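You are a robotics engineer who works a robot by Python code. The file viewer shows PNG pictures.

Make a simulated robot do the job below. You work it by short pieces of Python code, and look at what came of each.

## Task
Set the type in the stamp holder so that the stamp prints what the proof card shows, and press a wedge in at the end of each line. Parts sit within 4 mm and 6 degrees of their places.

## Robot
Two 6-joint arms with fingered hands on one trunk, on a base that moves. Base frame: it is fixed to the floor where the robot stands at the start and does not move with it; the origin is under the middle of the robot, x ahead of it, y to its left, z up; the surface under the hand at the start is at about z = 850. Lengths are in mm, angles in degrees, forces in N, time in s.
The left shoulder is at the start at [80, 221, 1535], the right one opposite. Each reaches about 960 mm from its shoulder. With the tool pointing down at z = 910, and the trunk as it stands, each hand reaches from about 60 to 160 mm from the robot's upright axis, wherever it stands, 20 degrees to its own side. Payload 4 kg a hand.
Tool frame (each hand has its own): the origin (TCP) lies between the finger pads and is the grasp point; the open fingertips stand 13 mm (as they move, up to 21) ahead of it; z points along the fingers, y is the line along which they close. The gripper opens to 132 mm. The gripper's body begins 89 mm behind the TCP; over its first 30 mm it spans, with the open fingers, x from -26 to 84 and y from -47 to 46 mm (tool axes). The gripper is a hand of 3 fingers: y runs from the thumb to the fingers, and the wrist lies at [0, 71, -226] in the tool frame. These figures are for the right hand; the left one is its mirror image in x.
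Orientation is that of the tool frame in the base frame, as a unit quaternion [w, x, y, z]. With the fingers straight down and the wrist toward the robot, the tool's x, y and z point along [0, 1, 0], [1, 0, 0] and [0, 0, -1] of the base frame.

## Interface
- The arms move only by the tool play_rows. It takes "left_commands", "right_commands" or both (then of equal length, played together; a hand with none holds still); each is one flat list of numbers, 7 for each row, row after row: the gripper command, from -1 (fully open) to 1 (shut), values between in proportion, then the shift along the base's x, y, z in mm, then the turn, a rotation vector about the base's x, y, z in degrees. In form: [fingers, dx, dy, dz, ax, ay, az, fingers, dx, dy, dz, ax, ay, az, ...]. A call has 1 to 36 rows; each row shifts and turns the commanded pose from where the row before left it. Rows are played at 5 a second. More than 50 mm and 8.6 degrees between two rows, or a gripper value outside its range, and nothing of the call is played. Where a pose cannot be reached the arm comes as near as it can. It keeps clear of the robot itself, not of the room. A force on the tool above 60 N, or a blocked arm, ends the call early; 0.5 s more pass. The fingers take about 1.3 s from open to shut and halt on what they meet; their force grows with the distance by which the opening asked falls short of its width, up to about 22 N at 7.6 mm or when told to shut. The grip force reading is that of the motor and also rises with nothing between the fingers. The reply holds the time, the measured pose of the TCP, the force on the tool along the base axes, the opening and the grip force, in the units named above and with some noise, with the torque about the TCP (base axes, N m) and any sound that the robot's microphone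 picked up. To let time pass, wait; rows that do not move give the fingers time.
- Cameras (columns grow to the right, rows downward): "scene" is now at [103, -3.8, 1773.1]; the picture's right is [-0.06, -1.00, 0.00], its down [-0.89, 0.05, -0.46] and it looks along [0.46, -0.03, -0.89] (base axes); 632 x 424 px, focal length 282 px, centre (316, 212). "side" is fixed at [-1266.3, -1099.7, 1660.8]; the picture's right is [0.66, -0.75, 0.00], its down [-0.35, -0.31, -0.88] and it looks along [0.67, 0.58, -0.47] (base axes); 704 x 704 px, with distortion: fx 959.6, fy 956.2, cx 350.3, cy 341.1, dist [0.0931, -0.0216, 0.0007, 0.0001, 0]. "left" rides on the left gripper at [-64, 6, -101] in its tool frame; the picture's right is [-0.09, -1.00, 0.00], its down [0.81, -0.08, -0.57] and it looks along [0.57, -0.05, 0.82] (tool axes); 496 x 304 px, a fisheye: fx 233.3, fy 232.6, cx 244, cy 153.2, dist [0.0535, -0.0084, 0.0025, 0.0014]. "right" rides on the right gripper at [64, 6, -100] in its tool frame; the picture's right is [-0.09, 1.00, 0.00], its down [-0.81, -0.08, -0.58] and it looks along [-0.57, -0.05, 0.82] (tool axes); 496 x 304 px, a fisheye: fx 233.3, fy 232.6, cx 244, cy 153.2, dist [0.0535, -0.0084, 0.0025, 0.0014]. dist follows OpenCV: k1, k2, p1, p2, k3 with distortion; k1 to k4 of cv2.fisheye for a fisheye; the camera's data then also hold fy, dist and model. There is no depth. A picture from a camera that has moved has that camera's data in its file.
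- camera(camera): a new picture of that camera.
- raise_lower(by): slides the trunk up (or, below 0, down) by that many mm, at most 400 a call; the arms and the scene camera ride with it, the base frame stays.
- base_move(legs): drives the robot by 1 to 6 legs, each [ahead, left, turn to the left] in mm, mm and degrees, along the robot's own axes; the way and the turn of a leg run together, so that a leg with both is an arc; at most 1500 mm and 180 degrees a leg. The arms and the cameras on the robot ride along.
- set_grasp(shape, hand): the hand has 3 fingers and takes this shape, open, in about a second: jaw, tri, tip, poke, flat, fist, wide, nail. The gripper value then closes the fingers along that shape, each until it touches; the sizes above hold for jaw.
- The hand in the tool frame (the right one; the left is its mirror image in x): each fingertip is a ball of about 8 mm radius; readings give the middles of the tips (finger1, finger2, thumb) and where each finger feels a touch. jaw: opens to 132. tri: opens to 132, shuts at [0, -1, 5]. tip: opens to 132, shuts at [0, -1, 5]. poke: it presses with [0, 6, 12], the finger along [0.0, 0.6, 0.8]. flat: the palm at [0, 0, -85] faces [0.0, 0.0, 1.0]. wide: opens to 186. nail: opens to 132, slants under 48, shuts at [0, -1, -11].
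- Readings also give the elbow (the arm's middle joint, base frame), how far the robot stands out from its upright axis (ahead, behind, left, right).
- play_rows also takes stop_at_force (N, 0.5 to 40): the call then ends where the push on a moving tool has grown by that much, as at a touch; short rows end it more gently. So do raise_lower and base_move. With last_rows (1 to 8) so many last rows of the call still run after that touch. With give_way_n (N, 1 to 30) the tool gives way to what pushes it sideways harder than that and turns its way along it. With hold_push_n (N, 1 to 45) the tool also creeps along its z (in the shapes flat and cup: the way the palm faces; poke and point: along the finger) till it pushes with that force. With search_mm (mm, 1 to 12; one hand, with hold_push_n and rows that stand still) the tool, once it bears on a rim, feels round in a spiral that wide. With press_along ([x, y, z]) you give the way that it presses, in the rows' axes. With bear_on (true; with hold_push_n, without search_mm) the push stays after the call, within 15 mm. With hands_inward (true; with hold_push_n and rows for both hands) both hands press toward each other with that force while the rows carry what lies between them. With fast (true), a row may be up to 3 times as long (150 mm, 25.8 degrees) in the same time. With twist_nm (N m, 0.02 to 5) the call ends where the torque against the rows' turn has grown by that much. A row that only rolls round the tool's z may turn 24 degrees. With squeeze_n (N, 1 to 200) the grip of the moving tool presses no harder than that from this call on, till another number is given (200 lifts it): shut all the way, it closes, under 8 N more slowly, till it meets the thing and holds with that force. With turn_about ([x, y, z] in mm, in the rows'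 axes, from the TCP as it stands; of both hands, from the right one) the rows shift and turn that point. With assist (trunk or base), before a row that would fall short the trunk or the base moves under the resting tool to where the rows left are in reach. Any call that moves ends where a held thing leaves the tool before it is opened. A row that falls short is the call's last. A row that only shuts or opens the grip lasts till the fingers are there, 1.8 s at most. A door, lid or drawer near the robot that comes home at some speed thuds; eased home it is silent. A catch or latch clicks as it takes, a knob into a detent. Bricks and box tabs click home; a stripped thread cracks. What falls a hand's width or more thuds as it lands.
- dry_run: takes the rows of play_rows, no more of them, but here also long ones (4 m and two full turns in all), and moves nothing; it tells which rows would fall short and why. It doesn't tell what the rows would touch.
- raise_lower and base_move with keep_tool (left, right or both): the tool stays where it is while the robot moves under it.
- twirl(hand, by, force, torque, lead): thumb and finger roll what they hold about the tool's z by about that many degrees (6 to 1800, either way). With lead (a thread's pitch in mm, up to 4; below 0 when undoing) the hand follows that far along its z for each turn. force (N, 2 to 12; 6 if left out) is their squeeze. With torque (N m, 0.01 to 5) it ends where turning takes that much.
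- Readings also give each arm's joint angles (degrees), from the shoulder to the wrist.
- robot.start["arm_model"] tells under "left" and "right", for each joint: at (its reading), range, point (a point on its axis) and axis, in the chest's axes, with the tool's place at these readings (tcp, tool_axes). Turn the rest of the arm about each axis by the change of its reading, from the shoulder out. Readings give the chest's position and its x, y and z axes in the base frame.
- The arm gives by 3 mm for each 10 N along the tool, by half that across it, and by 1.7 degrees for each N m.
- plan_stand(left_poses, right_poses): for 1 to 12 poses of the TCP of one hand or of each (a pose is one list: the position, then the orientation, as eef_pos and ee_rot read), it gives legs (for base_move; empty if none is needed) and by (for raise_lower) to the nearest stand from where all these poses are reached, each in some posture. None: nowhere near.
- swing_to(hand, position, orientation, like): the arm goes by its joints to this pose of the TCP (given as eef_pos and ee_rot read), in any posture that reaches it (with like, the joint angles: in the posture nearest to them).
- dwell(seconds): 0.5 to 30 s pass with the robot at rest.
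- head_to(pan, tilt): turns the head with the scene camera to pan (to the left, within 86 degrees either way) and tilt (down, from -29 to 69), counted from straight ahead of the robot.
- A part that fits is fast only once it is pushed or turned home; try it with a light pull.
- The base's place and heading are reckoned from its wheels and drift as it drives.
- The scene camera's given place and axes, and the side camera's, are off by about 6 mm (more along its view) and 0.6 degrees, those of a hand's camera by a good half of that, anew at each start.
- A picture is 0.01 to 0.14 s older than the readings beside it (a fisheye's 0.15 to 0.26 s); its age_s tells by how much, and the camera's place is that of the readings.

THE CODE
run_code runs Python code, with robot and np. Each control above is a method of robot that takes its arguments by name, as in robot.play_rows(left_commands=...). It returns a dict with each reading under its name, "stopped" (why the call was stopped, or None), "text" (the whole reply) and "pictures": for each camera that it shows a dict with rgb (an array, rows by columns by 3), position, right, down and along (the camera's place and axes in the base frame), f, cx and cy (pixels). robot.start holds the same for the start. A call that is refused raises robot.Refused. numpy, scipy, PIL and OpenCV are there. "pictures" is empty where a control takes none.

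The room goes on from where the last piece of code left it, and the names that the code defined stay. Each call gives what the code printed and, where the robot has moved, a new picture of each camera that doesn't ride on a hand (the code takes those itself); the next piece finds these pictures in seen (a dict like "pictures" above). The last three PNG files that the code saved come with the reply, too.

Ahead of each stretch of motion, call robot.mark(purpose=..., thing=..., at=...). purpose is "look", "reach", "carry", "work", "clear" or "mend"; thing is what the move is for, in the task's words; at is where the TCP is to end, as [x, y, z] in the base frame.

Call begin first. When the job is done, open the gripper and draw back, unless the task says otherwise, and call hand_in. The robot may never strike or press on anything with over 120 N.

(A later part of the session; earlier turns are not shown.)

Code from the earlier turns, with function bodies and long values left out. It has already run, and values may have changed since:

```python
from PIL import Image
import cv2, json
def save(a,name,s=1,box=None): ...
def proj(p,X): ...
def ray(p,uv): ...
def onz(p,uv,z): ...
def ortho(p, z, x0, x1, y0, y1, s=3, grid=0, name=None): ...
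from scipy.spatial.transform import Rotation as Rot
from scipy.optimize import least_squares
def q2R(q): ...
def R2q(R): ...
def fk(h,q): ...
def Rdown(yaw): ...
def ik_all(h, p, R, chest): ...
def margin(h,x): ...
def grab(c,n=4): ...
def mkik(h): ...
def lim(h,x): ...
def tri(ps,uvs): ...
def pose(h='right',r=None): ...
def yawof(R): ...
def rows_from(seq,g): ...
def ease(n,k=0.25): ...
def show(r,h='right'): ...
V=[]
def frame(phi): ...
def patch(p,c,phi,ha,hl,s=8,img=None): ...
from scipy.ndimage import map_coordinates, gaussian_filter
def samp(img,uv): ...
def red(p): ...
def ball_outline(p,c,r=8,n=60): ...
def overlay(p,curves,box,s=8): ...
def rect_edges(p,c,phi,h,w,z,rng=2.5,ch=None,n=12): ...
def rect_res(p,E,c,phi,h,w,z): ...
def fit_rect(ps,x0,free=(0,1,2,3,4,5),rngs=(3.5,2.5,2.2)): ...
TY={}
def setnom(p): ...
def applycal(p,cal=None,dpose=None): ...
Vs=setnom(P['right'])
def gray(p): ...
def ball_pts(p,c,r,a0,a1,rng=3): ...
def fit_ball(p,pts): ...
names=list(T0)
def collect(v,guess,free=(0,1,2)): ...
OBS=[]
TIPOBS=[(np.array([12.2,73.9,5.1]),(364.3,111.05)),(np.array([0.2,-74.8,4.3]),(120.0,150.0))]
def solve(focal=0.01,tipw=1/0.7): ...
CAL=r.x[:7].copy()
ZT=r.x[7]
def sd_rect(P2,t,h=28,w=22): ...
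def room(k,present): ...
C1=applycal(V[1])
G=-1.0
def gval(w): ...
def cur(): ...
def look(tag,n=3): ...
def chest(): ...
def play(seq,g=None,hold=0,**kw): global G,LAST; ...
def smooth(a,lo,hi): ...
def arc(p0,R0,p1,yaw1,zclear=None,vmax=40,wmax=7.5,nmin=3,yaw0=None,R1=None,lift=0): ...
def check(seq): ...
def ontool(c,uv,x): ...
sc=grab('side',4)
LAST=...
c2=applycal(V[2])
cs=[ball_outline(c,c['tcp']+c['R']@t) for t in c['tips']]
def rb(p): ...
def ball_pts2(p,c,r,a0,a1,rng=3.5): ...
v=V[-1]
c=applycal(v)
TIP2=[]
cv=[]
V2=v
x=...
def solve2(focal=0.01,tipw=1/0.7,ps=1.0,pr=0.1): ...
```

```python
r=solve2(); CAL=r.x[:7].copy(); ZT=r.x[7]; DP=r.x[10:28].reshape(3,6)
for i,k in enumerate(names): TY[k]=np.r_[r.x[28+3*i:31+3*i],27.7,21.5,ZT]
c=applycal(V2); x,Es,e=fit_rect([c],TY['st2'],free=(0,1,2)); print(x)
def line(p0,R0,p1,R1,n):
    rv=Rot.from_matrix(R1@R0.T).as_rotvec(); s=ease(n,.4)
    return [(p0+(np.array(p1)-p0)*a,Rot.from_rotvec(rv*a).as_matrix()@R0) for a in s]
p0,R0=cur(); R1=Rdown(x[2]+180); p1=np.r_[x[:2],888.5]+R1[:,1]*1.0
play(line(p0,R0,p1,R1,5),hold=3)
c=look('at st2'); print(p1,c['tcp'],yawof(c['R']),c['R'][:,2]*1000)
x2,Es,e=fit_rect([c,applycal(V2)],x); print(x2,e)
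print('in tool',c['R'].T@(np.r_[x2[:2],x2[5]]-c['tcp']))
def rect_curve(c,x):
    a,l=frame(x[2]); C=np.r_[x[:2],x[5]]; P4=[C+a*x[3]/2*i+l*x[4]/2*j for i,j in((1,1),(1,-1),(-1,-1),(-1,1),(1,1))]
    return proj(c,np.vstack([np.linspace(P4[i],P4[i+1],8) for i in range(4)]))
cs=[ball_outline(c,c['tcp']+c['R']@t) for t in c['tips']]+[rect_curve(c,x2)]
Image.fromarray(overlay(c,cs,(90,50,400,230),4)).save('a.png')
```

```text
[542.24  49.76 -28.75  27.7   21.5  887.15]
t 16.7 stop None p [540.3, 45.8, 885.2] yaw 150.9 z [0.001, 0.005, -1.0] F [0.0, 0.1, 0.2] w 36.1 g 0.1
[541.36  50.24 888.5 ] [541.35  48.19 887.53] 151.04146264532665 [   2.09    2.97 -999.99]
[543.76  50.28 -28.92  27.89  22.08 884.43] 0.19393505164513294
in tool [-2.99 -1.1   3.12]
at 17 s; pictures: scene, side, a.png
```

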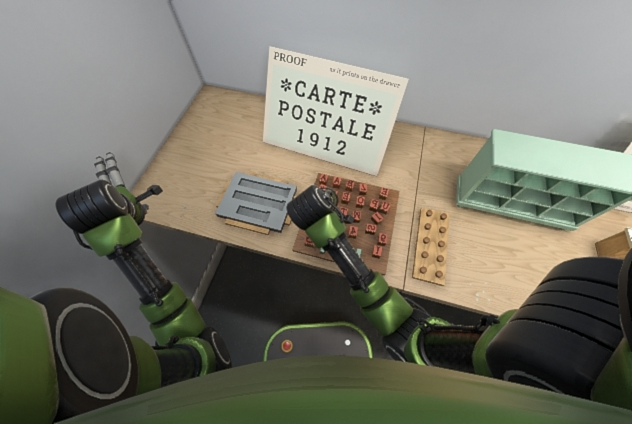

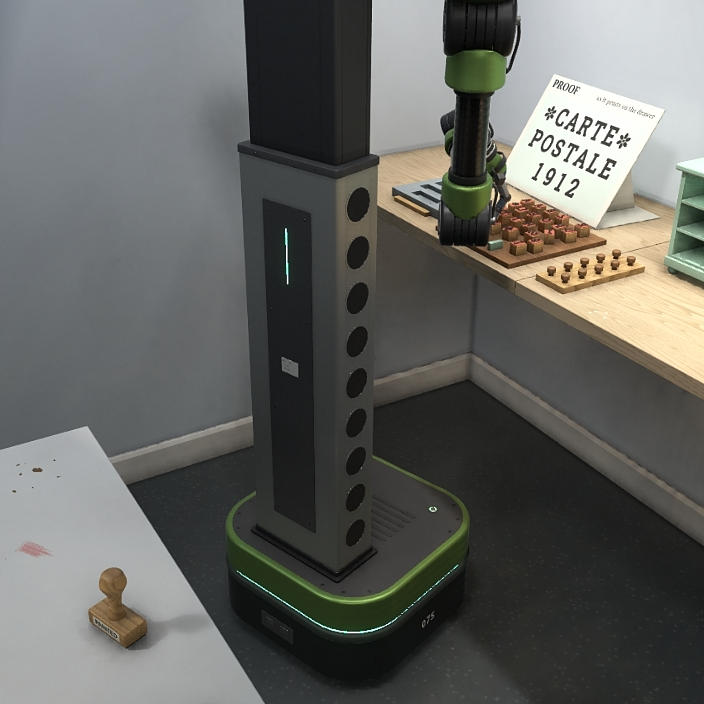

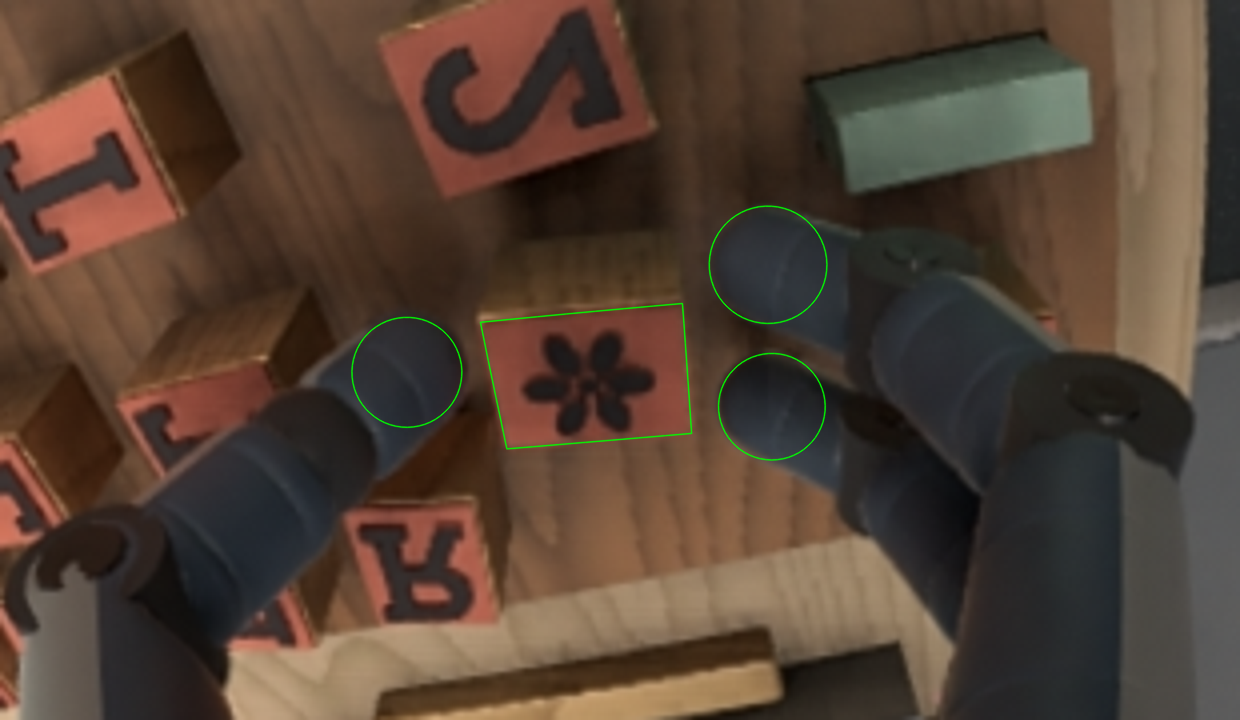

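```python
V3=V[-1]
ks=['st2','n2','T1','T2','M']
O2={};O3={}
for k in ks:
    xa,Ea,e=collect(applycal(V2),TY[k],free=(0,1,2)); xb,Eb,e=collect(applycal(V3),TY[k],free=(0,1,2))
    if k=='T1': Eb=Eb[Eb[:,0]!=2]
    O2[k]=Ea;O3[k]=Eb; print(k,xa[:3],xb[:3],len(Ea),len(Eb))
ks=[k for k in ks if len(O3[k])>20]
for z in (883,885,887):
    def f(x):
        T=x[8:].reshape(-1,3); qa=applycal(V2); qb=applycal(V3,None,x[:6]); out=[]
        for k,t in zip(ks,T):
            out+= [rect_res(qa,O2[k],t[:2],t[2],x[6],x[7],z),rect_res(qb,O3[k],t[:2],t[2],x[6],x[7],z)]
        out.append(x[3:6]/0.1*0.3)
        return np.concatenate(out)
    r=least_squares(f,np.r_[np.zeros(6),27.7,21.5,np.concatenate([TY[k][:3] for k in ks])],loss='soft_l1',f_scale=.15)
    print(z,'corr to camera-derived pose',r.x[:6],'size',r.x[6:8],'cost',r.cost)
print('eef would need',np.array([-1.1,-4,-40.5])-(V3['tcp']-V2['tcp']))
print(LAST['right_joint angles'],LAST['chest position'],LAST['chest axes'])
```

```text
st2 [542.24  49.76 -28.75] [542.85  48.75 -28.92] 48 48
n2 [525.3   10.97 -16.43] [525.8   10.15 -16.64] 48 48
T1 [595.77  25.85 -20.76] [596.25  24.44 -21.07] 48 24
T2 [581.7  -16.94 -18.95] [582.03 -18.03 -19.05] 48 48
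M [567.94 -55.61  -9.33] [568.14 -56.63  -9.38] 32 40
883 corr to camera-derived pose [-0.82  0.78 -0.75  0.05  0.27  0.34] size [28.34 22.03] cost 4.6621711202720935
885 corr to camera-derived pose [-0.8   0.84 -0.24  0.05  0.27  0.34] size [27.97 21.74] cost 4.572549735045487
887 corr to camera-derived pose [-0.78  0.9   0.27  0.05  0.26  0.34] size [27.59 21.45] cost 4.483272585220737
eef would need [-1.32  0.57 -2.41]
[-36.9, 0.0, 0.0, 113.5, -35.9, -93.4, -122.9] [103.1, 81.8, 1386.2] [[1.0, -0.0034, -0.0015], [0.0034, 1.0, -0.0007], [0.0015, 0.0007, 1.0]]
at 17 s; pictures: none, as the robot has not moved
```

```python
p0,R0=cur(); p1=p0+R0[:,0]*-1.5+[0,0,-1.2]
play([(p0,R0),(p1,R0),(p1,R0)],[G,1.0],hold=2,squeeze_n=10)
print(LAST['text'])
c=look('grip st2'); print(c['tcp'])
x2,Es,e=fit_rect([c],TY['st2'],free=(0,1,2,3,4)); print(x2,e)
print('in tool',c['R'].T@(np.r_[x2[:2],x2[5]]-c['tcp']))
cs=[ball_outline(c,c['tcp']+c['R']@t) for t in c['tips']]+[rect_curve(c,x2)]
Image.fromarray(overlay(c,cs,(130,70,360,200),5)).save('a.png')
```

```text
t 18.3 stop None p [541.3, 49.1, 885.7] yaw 150.9 z [0.001, 0.005, -1.0] F [0.6, 0.6, -0.1] w 24.8 g 9.9
   right_touch [[10.9, 13.3, 4.9], [-9.6, 14.5, 4.6], [-0.5, -13.3, 4.1]]
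time: 18.3
left_eef_pos: [601.3, 529.2, 1050.3]
left_ee_rot: [0.277, 0.436, 0.725, 0.456]
left_contact_force: [0.2, 0.1, -0.8]
left_mean force: [-0.37, 0.18, -0.08]
left_moment: [-0.02, -0.01, 0.02]
left_grip_width: 131.6
left_grasp_force: 0.0
left_shape: jaw
left_fingertips: [[-11.8, 74.0, 5.5], [11.5, 74.1, 4.7], [0.7, -74.8, 4.2]]
left_joint angles: [29.1, -2.4, 0.0, 134.7, 0.7, -107.6, -0.7]
left_elbow: [202.7, 313.6, 1008.7]
right_eef_pos: [541.3, 49.1, 885.7]
right_ee_rot: [0.002, -0.507, 0.862, 0.002]
right_contact_force: [0.6, 0.6, -0.1]
right_mean force: [-0.29, 0.27, 0.1]
right_moment: [0.03, -0.04, -0.01]
right_grip_width: 24.8
right_grasp_force: 9.9
right_shape: tip
right_fingertips: [[11.2, 20.3, 4.8], [-11.5, 19.9, 5.2], [-0.1, -19.6, 2.8]]
right_touch: [[10.9, 13.3, 4.9], [-9.6, 14.5, 4.6], [-0.5, -13.3, 4.1]]
right_joint angles: [-37.0, 0.3, 0.0, 113.1, -36.0, -93.3, -122.7]
right_elbow: [215.1, -117.6, 1009.2]
right joints allow a turn about the tool's z of: [30.0, -50.0]
trunk travel left (down, up): [-638.0, 202.0]
robot x, y, heading: [102.5, 82.8, -0.2]
stands out: [548.0, 290.0, 488.0, 320.0]
chest position: [103.1, 81.8, 1386.2]
chest axes: [[1.0, -0.0034, -0.0015], [0.0034, 1.0, -0.0007], [0.0015, 0.0007, 1.0]]
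head pan, tilt: [-3.4, 62.7]
[542.34  47.64 885.29]
[542.19  46.43 -27.87  27.27  21.64 887.15] 0.049176904764362095
in tool [ 1.13 -0.46 -1.86]
at 18 s; pictures: scene, side, a.png
```

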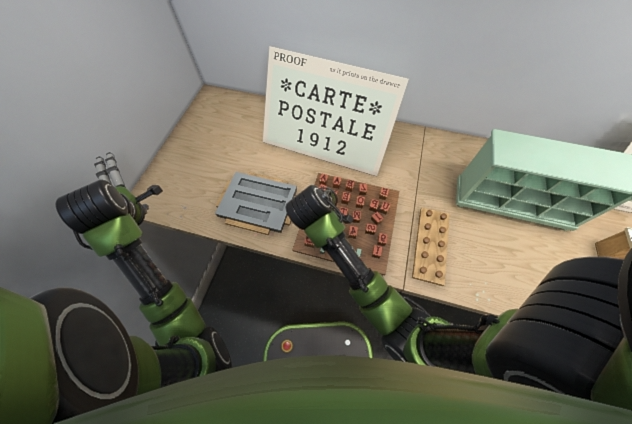

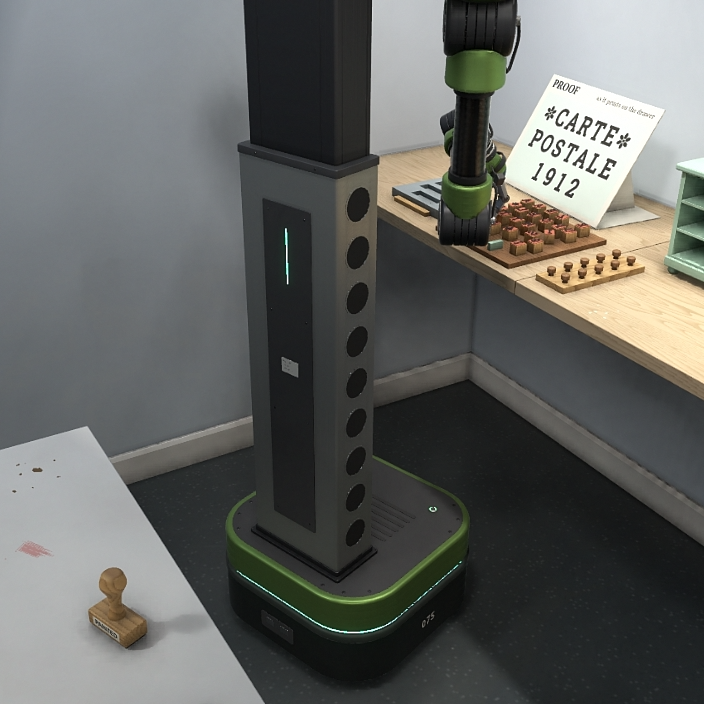

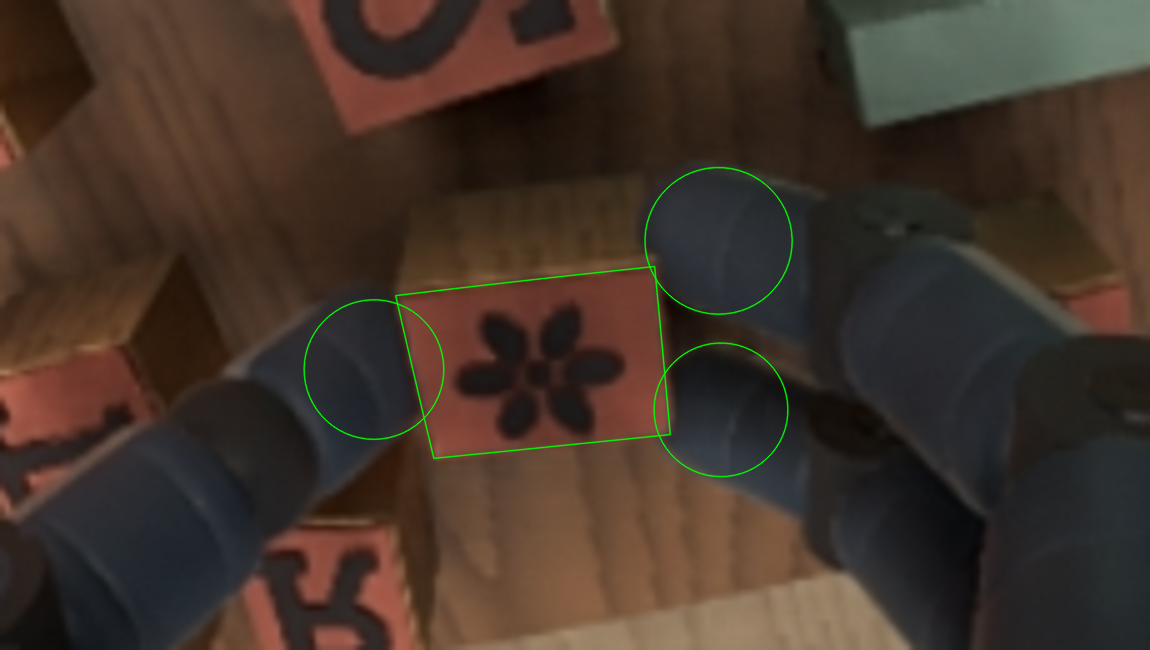

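```python
V4=V[-1]
for k in ('n2','T1','R'):
    xa,Ea,e=collect(applycal(V3),TY[k],free=(0,1,2)); xb,Eb,e=collect(applycal(V4),TY[k],free=(0,1,2))
    print(k,'true shift of tool ~',(V4['tcp']-V3['tcp'])[:2]-(xb-xa)[:2])
# commanded-pose tracking from here on
CP=np.array([541.7,48.9,886.0]); CRot=Rdown(151.1)
def run(seq,g=None,hold=0,**kw):
    global CP,CRot
    r=play(seq,g,hold,**kw)
    if r['stopped']: CP,CRot=pose()
    else: CP,CRot=np.array(seq[-1][0]),seq[-1][1]
    return r
seq=arc(CP,CRot,[712.9,294.3,913],161.7,zclear=930,lift=30); print(len(seq),check(seq))
print(np.array([s[0] for s in seq]).T)
robot.mark(purpose='carry',thing='type * to line 1',at=[714,299,888])
run(seq,hold=3)
c=look('hover slot1'); print(c['tcp'],yawof(c['R']),c['R'][:,2]*1000)
save(c['rgb'],'a.png',2.5)
```

```text
n2 true shift of tool ~ [1.23 1.89]
T1 true shift of tool ~ [1.81 1.71]
R true shift of tool ~ [1.81 2.04]
14 (np.float64(17.508472774140984), 'J6:18')
[[541.7  541.7  541.7  541.7  547.54 563.02 583.67 604.37 625.08 645.79 666.47 687.1  707.45 712.9 ]
 [ 48.9   48.9   48.9   48.9   57.27  79.46 109.06 138.73 168.42 198.1  227.75 257.32 286.49 294.3 ]
 [886.   890.02 902.09 914.16 922.92 927.78 930.58 931.72 931.8  930.96 929.13 925.93 919.45 913.  ]]
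t 22.6 stop None p [712.5, 293.4, 912.9] yaw 161.9 z [0.006, 0.002, -1.0] F [0.1, -0.2, 0.5] w 24.6 g 10.7
   right_touch [[10.8, 13.8, 5.0], [-9.7, 13.7, 5.2], [-0.1, -14.6, 4.0]]
[712.95 294.68 913.08] 161.74520957766643 [   6.02    3.8  -999.97]
at 23 s; pictures: scene, side, a.png
```

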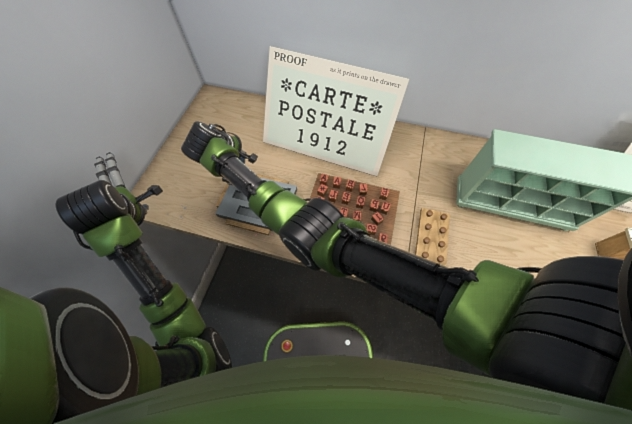

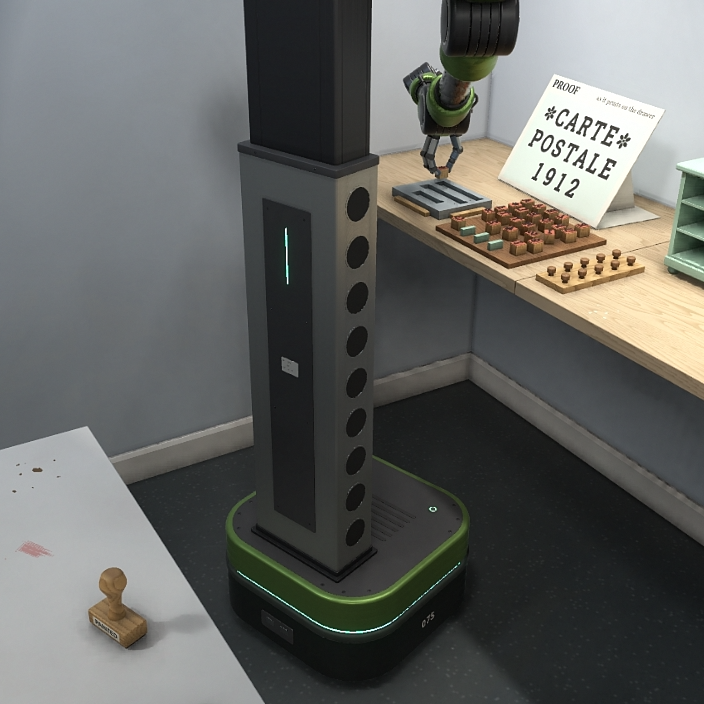

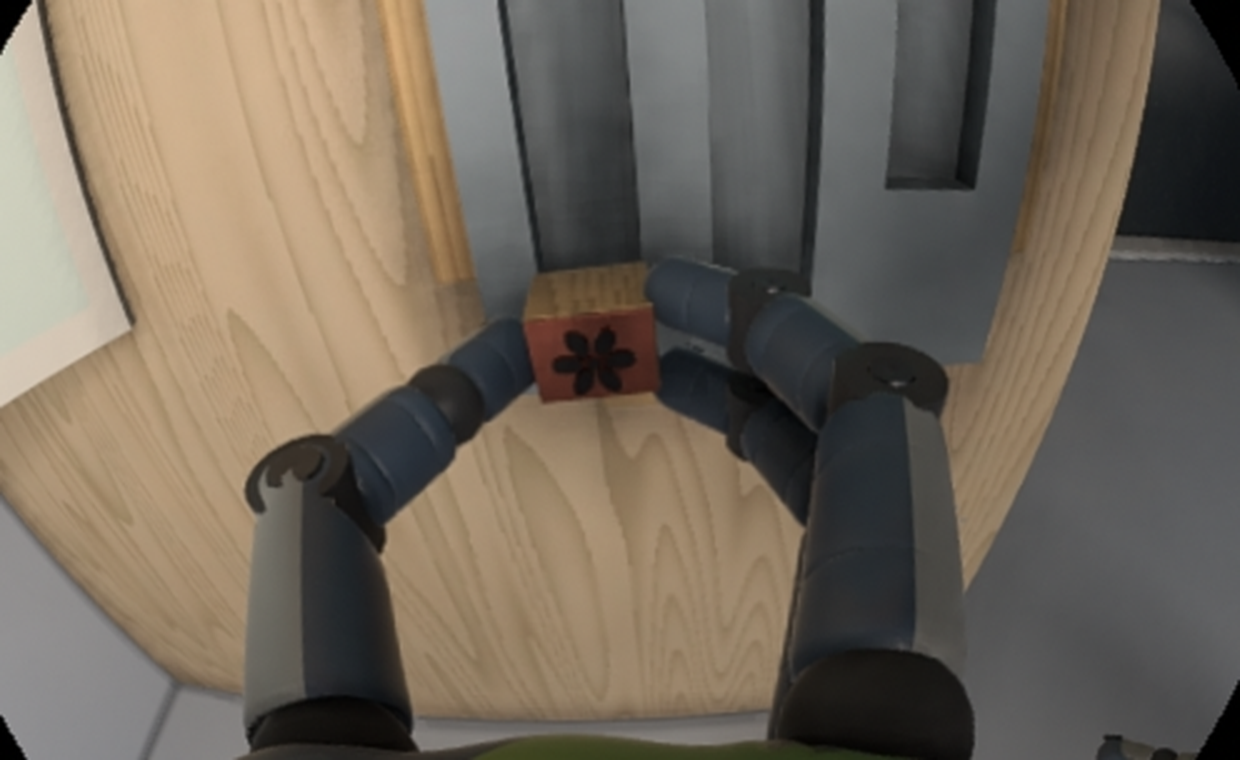

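```python
V5=V[-1]
def gridlines(im,s,ha,hl,step=10):
    im=im.copy()
    for A in range(-int(ha)//step*step,int(ha)+1,step):
        r=int((ha-A)*s)
        if 0<=r<im.shape[0]: cv2.line(im,(0,r),(8,r),(255,255,0),1); cv2.putText(im,str(A),(10,r+4),0,.35,(255,255,0),1)
    for L in range(-int(hl)//step*step,int(hl)+1,step):
        q=int((hl-L)*s)
        if 0<=q<im.shape[1]:
            cv2.line(im,(q,0),(q,8),(255,255,0),1)
            if L%20==0: cv2.putText(im,str(L),(q-8,20),0,.35,(255,255,0),1)
    return im
HC=np.array([640,235.]); HPHI=-18.3
Cs=[applycal(V[0],None,DP[1]),applycal(V[1],None,DP[2]),applycal(V2),applycal(V5)]
ims=[gridlines(patch(q,(*HC,876),HPHI,95,125,2.6),2.6,95,125) for q in Cs]
Image.fromarray(np.vstack([np.hstack(ims[:2]),np.hstack(ims[2:])])).save('a.png')
Image.fromarray(overlay(Cs[3],[],(180,60,300,180),9)).save('b.png')
```

```text
at 23 s; pictures: a.png, b.png
```

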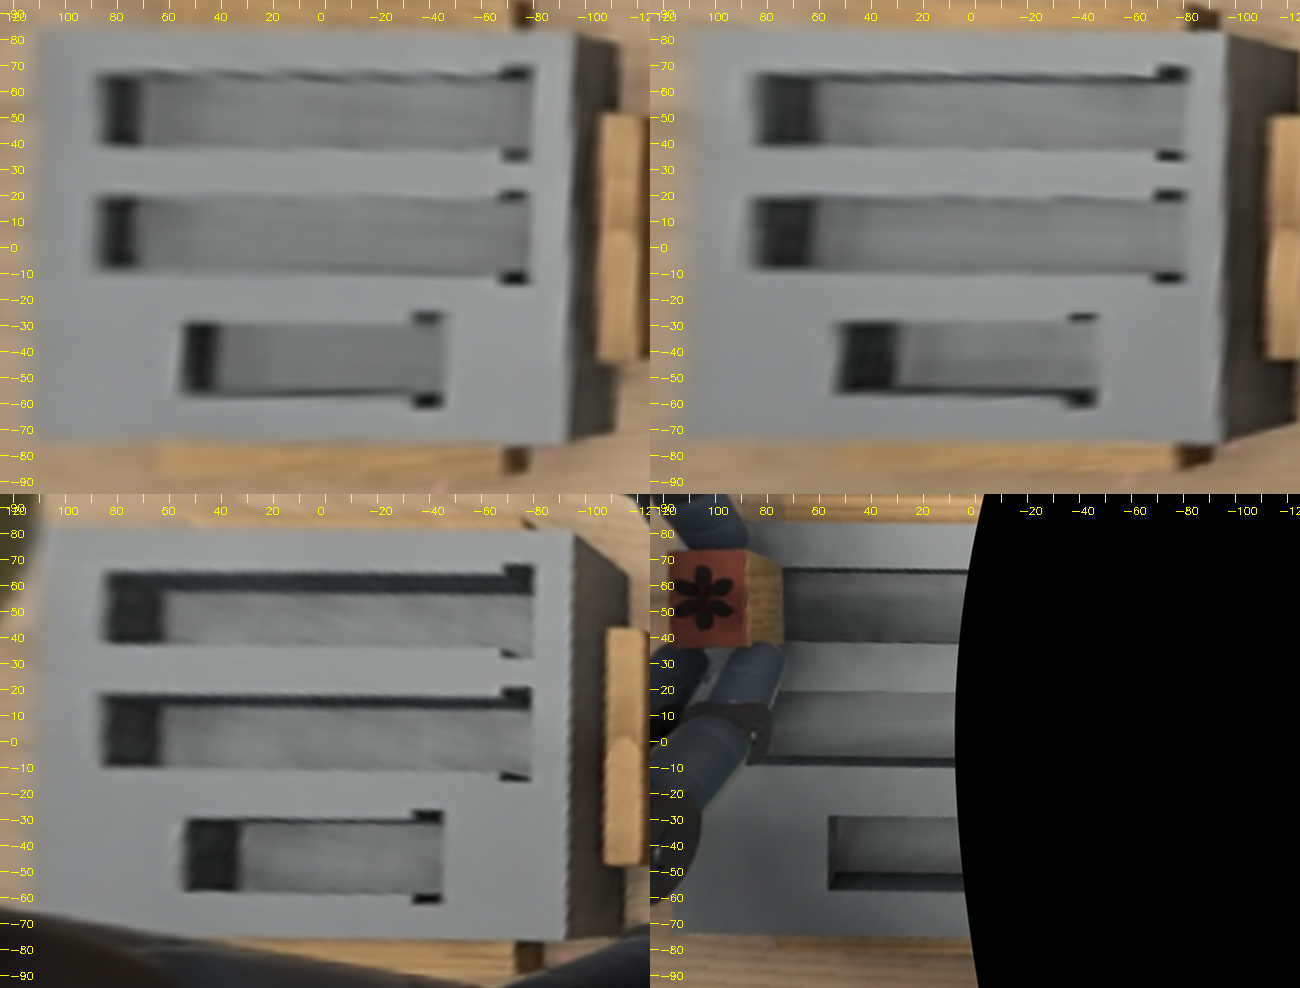

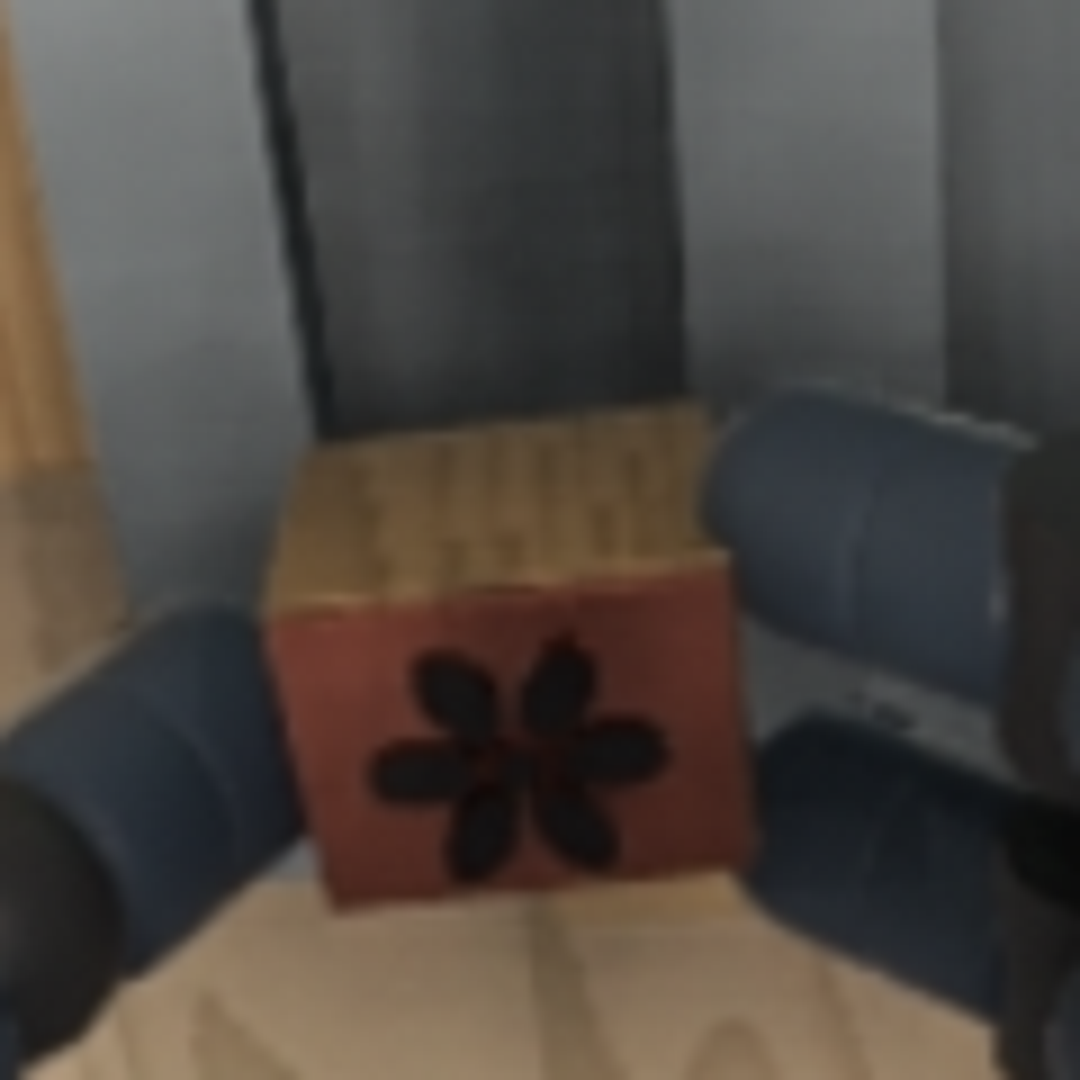

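```python
ZH=875.0
def edge_pts(c,img,P0,P1,nv,sign,rng=2.5,n=14,mincon=6,avg=1.0):
    """points along P0..P1, search along nv; sign=+1: brighter along nv"""
    out=[]; t=np.arange(-rng,rng+.01,.1); tv=(P1-P0)/np.linalg.norm(P1-P0)
    for u in np.linspace(0,1,n):
        X0=P0+(P1-P0)*u; X=X0+t[:,None,None]*nv+np.linspace(-avg,avg,5)[None,:,None]*tv; uv=proj(c,X)
        if uv.min()<1 or uv[...,0].max()>494 or uv[...,1].max()>302: continue
        pr=samp(img,uv).mean(1)*sign; g=np.gradient(gaussian_filter(pr,1.5,mode='nearest')); i=np.argmax(g)
        if i<3 or i>len(t)-4 or pr[i:].max()-pr[:i].min()<mincon: continue
        w=np.clip(g-.5*g[i],0,None)*(np.abs(t-t[i])<1.2); out.append(X0+nv*(w@t/w.sum()))
    return np.array(out).reshape(-1,3)
def HP(A,L,z=None):
    a,l=frame(HPHI); return np.r_[HC,ZH if z is None else z]+a*A+l*L
def toH(X):
    a,l=frame(HPHI); d=np.asarray(X)-np.r_[HC,0]; return np.stack([d@a,d@l,d[...,2]],-1)
c=applycal(V5); a,l=frame(HPHI)
for nm,A,sg,L0,L1 in (('1far',67.5,1,8,68),('1near',38.5,-1,10,68),('2far',19.3,1,12,68),('2near',-10,-1,12,68),('3far',-29,1,10,52),('3near',-58,-1,8,52)):
    E=toH(edge_pts(c,gray(c),HP(A,L0),HP(A,L1),a,sg)); k=np.polyfit(E[:,1]-40,E[:,0],1); print(nm,len(E),'a@40 %.2f slope deg %.2f'%(k[1],np.degrees(k[0])),np.std(E[:,0]-np.polyval(k,E[:,1]-40)).round(2))
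E=toH(edge_pts(c,gray(c),HP(-33,57),HP(-54,57),l,1)); print('3 left end',E[:,1].mean())
print('tcp in H',toH(c['tcp']),yawof(c['R'])-180-HPHI)
# held type: 3D box from picked corners
px=lambda u,v:np.array([180+(u+.5)/9-.5,60+(v+.5)/9-.5])
obs=[((1,-1,0),px(268,615)),((1,1,0),px(733,563)),((-1,-1,0),px(331,912)),((1,-1,1),px(308,447)),((1,1,1),px(706,400))]
def boxpts(x,idx,dims):
    R=Rot.from_rotvec(x[3:6],degrees=True).as_matrix(); return x[:3]+(np.array(idx)*dims)@R.T
for wd,hh in ((22,28),):
    def f(x):
        X=boxpts(x,[o[0] for o in obs],[wd/2,hh/2,x[6]]); return np.r_[(proj(c,c['tcp']+X@c['R'].T)-[o[1] for o in obs]).ravel(),x[3:5]*0.2]
    r=least_squares(f,[0,0,0,0,0,0,25]); print(r.x,r.fun)
x2,Es,e=fit_rect([c],[*c['tcp'][:2],HPHI,27.5,21.6,c['tcp'][2]+0.5],free=(0,1,2,3,4)); print(x2,e,toH(np.r_[x2[:2],x2[5]]),[int((Es[0][:,0]==k).sum()) for k in range(4)])
```

```text
1far 14 a@40 66.62 slope deg 0.82 0.05
1near 14 a@40 37.67 slope deg 0.93 0.12
2far 14 a@40 18.88 slope deg 0.58 0.17
2near 14 a@40 -10.24 slope deg 0.85 0.05
3far 14 a@40 -29.35 slope deg 0.86 0.08
3near 14 a@40 -58.37 slope deg 0.83 0.05
3 left end 56.95448815290291
tcp in H [ 50.52  79.57 913.08] 0.04520957766643008
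[-0.16 -0.4   0.76  0.54 -0.79 -0.92 25.55] [-0.19  0.07  0.11  0.02  0.09 -0.12  0.05 -0.04 -0.06  0.06  0.11 -0.16]
[713.41 293.96 -16.7   27.59  21.77 913.58] 0.04314941489635756 [ 51.18  79.03 913.58] [12, 12, 9, 12]
at 23 s; pictures: none, as the robot has not moved
```

```python
def wood(p):
    if 'wood' not in p:
        a=p['rgb'].astype(float); p['wood']=gaussian_filter(a[...,0]-a[...,2],0.3)
    return p['wood']
DIM=np.array([22,28,25.5]); FACE=np.array([21.65,27.6])
def held_fit(c,x0=None):
    x=np.array([0,-.5,.5,0,0,0.]) if x0 is None else np.array(x0,float)
    fw,fh=FACE/2; w,h=DIM[:2]/2; H=DIM[2]
    edges=[(red,(fw,-fh+2,0),(fw,fh-2,0),(1,0,0),12,12),(red,(-fw,-fh+1.5,0),(-fw,fh-1.5,0),(-1,0,0),12,12),(red,(-fw+2,fh,0),(fw-2,fh,0),(0,1,0),10,12),(red,(-fw+2,-fh,0),(fw-2,-fh,0),(0,-1,0),10,12),
           (wood,(w,-h+2,H),(w,h-2,H),(1,0,0),10,15),(wood,(w,-h,9),(w,-h,H-2),(0,-1,0),10,15),(wood,(w,h,6),(w,h,H-2),(0,1,0),10,15)]
    def W(x,P3):
        R=Rot.from_rotvec(x[3:6],degrees=True).as_matrix(); return c['tcp']+(x[:3]+np.asarray(P3,float)@R.T)@c['R'].T
    for rng in (3.5,2.2,1.6):
        ob=[]
        for ch,A,B,nv,n,mc in edges:
            N=W(x,nv)-W(x,(0,0,0)); E=edge_pts(c,ch(c),W(x,A),W(x,B),N,-1,rng,n,mc,0.4); ob.append(ray(c,proj(c,E)) if len(E) else np.zeros((0,3)))
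        def f(y):
            out=[]
            for (ch,A,B,nv,n,mc),d in zip(edges,ob):
                nn=np.cross(W(y,A)-c['position'],W(y,B)-c['position']); out.append(d@nn/np.linalg.norm(nn)*233)
            return np.r_[np.concatenate(out),y[3:5]*0.15]
        r=least_squares(f,x,loss='soft_l1',f_scale=.2); x=r.x
    cs=[proj(c,np.linspace(W(x,e[1]),W(x,e[2]),5)) for e in edges]
    bot=W(x,(0,0,H)); top=W(x,(0,0,0)); yv=W(x,(0,1,0))-top
    return dict(x=x,bot=bot,top=top,phi=np.degrees(np.arctan2(-yv[1],-yv[0])),cs=cs,n=[len(o) for o in ob],e=np.median(np.abs(r.fun)))
HPHI=-19.15
# holder frame: a=0 on the middle slot's centre line, l=0 at the left end of the long slots
a,l=frame(-18.3); HC=(np.r_[640,235,0]+a*(4.25+ (89.3-40)*0.0148)+l*89.3)[:2]
def slot_fit(c,Lr,show=False):
    """returns da (at l=Lref), dphi, dz of the holder as seen in picture c"""
    a,l=frame(HPHI); Lc=toH(c['position'])[1]; ob=[]
    da=0
    for rng in (4,2):
        ob=[]
        for row,(La,Lb) in zip((48,0,-48),((-152,-3),(-152,-3),(-119,-36))):
            L0=max(La,Lc-12); L1=min(Lb,Lr[row])
            if L1-L0<6: continue
            for sg in (1,-1):
                E=edge_pts(c,gray(c),HP(row+sg*14.5+da,L0),HP(row+sg*14.5+da,L1),a,sg,rng,14)
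                if len(E)>3: ob.append((row+sg*14.5,proj(c,E)))
        Lref=toH(c['tcp'])[1]
        def f(x):
            out=[]
            for A,uv in ob:
                X=toH(onz(c,uv,ZH+x[2])); out.append(X[:,0]-A-x[0]-np.radians(x[1])*-(X[:,1]-Lref))
            return np.r_[np.concatenate(out),x[2]*0.05,x[1]*.1]
        r=least_squares(f,[da,0,0],loss='soft_l1',f_scale=.1); da=r.x[0]
    return r.x,np.median(np.abs(r.fun)),[(A,len(u)) for A,u in ob]
h=held_fit(c); print(h['x'],toH(h['bot']),h['phi']-HPHI,h['n'],h['e'])
sf=slot_fit(c,{48:-22,0:-22,-48:-36}); print(sf)
a,l=frame(HPHI)
dA=48+sf[0][0]-toH(h['bot'])[0]; dL=-16.5-toH(h['bot'])[1]; dphi=HPHI+sf[0][1]-h['phi']; dz=ZH+sf[0][2]+3.5-h['bot'][2]
print(dA,dL,dphi,dz)
Image.fromarray(overlay(c,h['cs'],(180,60,300,180),8)).save('b.png')
```

```text
[ 0.36 -0.72 -0.29  0.71 -1.06 -1.24] [ 46.82  -8.78 887.89] 2.1240991281156987 [12, 12, 10, 10, 10, 10, 10] 0.12535402018990327
(array([-0.11,  0.05, -0.02]), np.float64(0.08668460048856283), [(62.5, 12), (33.5, 12), (14.5, 11), (-14.5, 12), (-33.5, 11), (-62.5, 12)])
1.0723059261397765 -7.716146182191235 -2.071305481147782 -9.410883232345896
at 23 s; pictures: b.png
```

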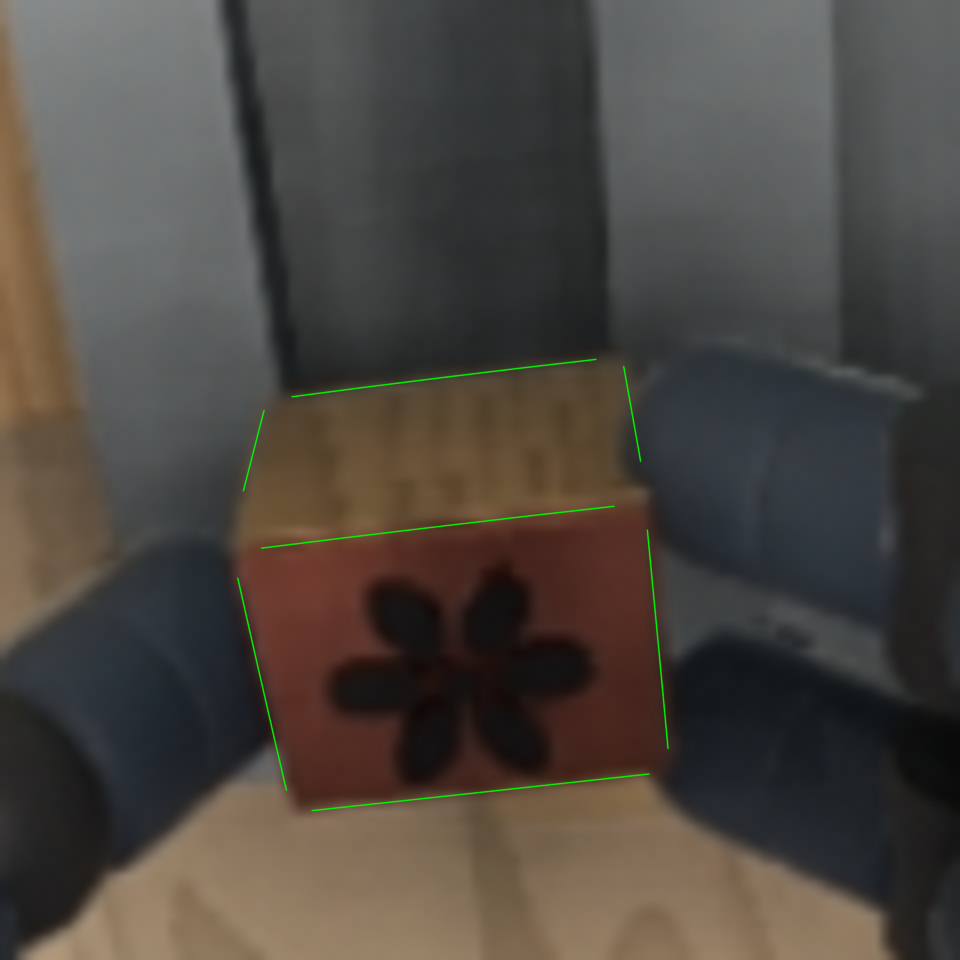

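```python
def Rz(d): return Rot.from_euler('z',d,degrees=True).as_matrix()
def measure(row,Lr=None,tag=''):
    c=look(tag); h=held_fit(c); Lt=toH(c['tcp'])[1]
    sf=slot_fit(c,Lr or {48:Lt-13,0:Lt-13,-48:min(-36,Lt-13)})
    b=toH(h['bot']); m=dict(c=c,h=h,sf=sf,dA=row+sf[0][0]-b[0],L=b[1],dphi=HPHI+sf[0][1]-h['phi'],gap=b[2]-ZH-sf[0][2])
    print('held',h['x'],h['n'],'slot',sf[0],round(sf[1],2),[n for _,n in sf[2]]); print('dA %.2f L %.1f dphi %.2f gap %.1f'%(m['dA'],m['L'],m['dphi'],m['gap']),'tcp',toH(c['tcp']),'cmd',toH(CP))
    return m
run(line(CP,CRot,CP+a*1.25+l*-7.7+[0,0,-9],Rz(-2.1)@CRot,3),hold=3)
m=measure(48)
Image.fromarray(overlay(m['c'],m['h']['cs'],(180,60,300,180),8)).save('b.png')
```

```text
t 23.8 stop None p [710.1, 286.3, 903.7] yaw 159.8 z [0.003, -0.0, -1.0] F [0.6, -0.5, 0.4] w 24.6 g 9.8
   right_touch [[10.6, 13.9, 5.0], [-9.9, 14.7, 4.5], [-0.8, -14.4, 3.9]]
held [ 0.41 -0.73 -0.42  0.37 -1.13 -1.39] [12, 12, 10, 10, 10, 10, 10] slot [ 0.06  0.13 -0.81] 0.07 [13, 12, 11, 11, 11, 12]
dA 0.19 L -15.5 dphi -0.18 gap 4.5 tcp [ 46.88 -15.58 903.78] cmd [ 47.01 -17.13 904.  ]
at 24 s; pictures: scene, side, b.png
```

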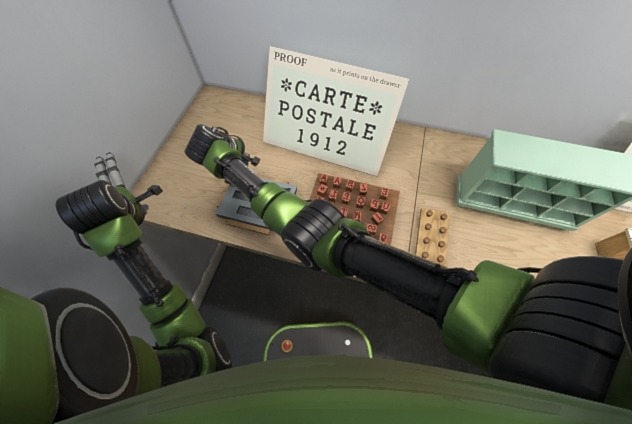

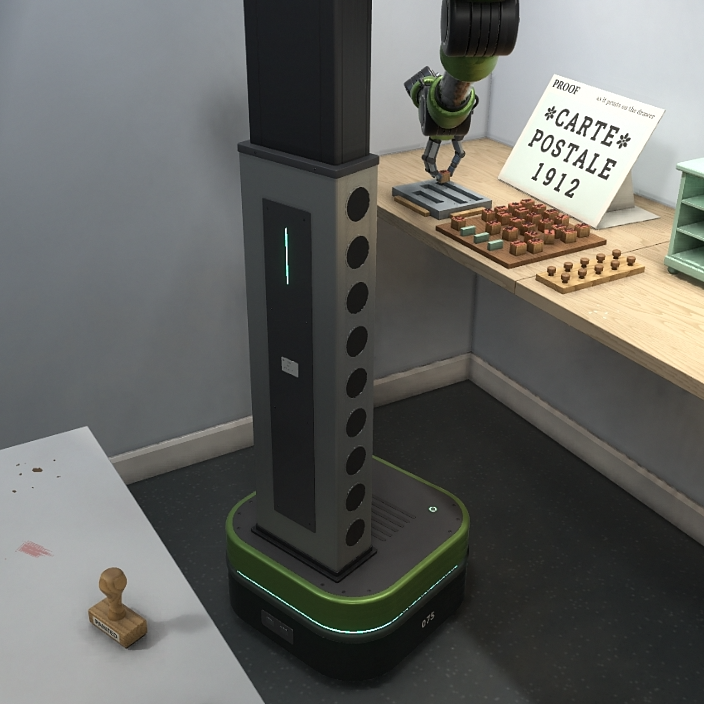

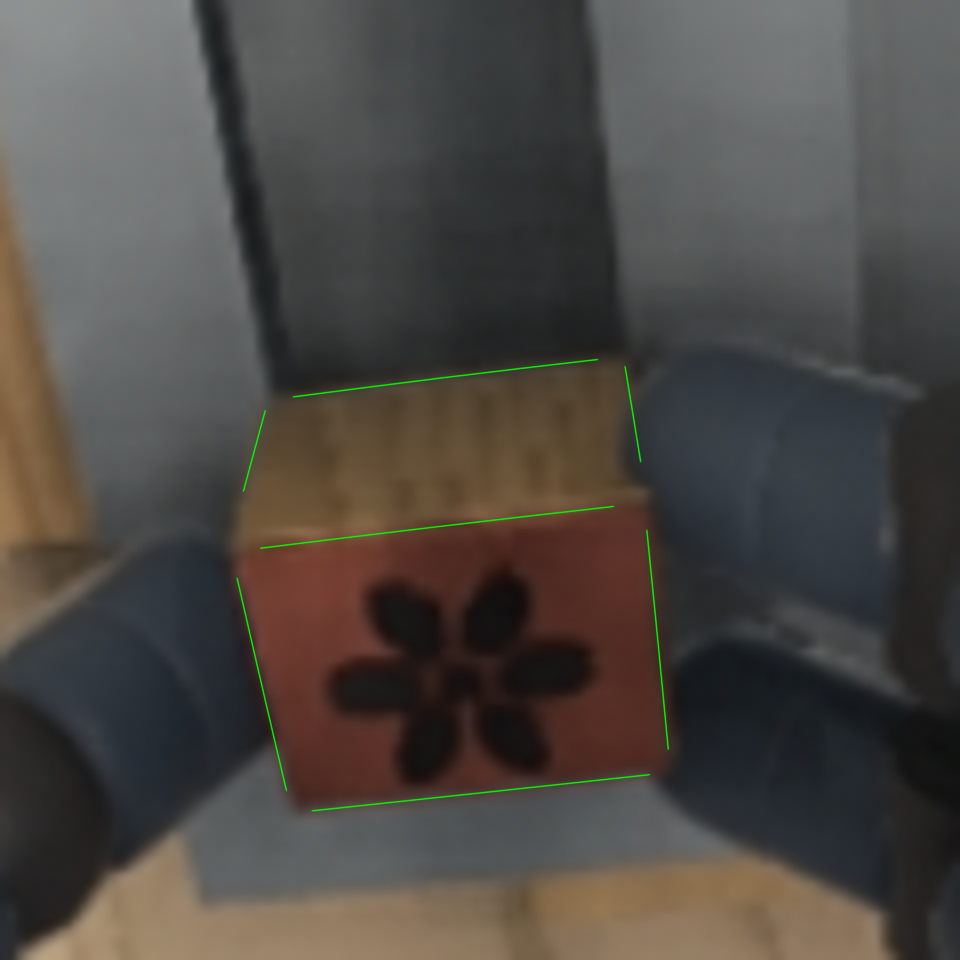

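```python
def steps(ds,rot0=0):
    seq=[(CP.copy(),CRot)]; R=Rz(rot0)@CRot
    for d in ds: seq.append((seq[-1][0]+np.array(d,float),R))
    return seq
Z=np.array([0,0,1.])
z0=CP[2]
r=run(steps([a*0.2+l*-0.5-Z*2]+[-Z*2]*3+[-Z*2.5]*2+[-Z*1]*6,-0.15),stop_at_force=3)
print(r['text'][:300]); print('went',z0-CP[2])
m=measure(48)
Image.fromarray(overlay(m['c'],m['h']['cs'],(160,60,320,190),7)).save('b.png')
```

```text
t 26.9 stop stopped in row 12 (right hand): the force on the tool changed by as much as was asked; the commanded pose now lies on the row's line, as far along as the tool got p [711.1, 286.7, 888.3] yaw 159.4 z [0.002, 0.001, -1.0] F [0.1, 0.2, 0.3] w 24.7 g 9.8
   right_touch [[11.1, 13.7, 5.2], [-10.2, 15.1, 5.9], [-0.3, -14.5, 3.8]]
time: 26.9
left_eef_pos: [601.6, 529.7, 1050.0]
left_ee_rot: [0.276, 0.435, 0.726, 0.456]
left_contact_force: [-0.4, -1.5, -0.2]
left_moment: [-0.01, -0.03, -0.02]
left_grip_width: 131.6
left_grasp_force: 0.0
left_shape: jaw
left_fingertips: [[-11.8, 74.0, 5.5], [11.5, 74.1, 4.7], [0.7, -74.8, 4.2]]
went 15.700000000000045
held [ 0.31 -0.82 -0.55  0.31 -1.04 -1.38] [12, 12, 10, 10, 10, 10, 10] slot [-0.25  0.1  -0.23] 0.1 [13, 11, 11, 11, 11, 12]
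dA -0.41 L -15.1 dphi 0.24 gap -11.6 tcp [ 47.23 -15.25 888.1 ] cmd [ 46.55 -17.2  888.3 ]
at 27 s; pictures: scene, side, b.png
```

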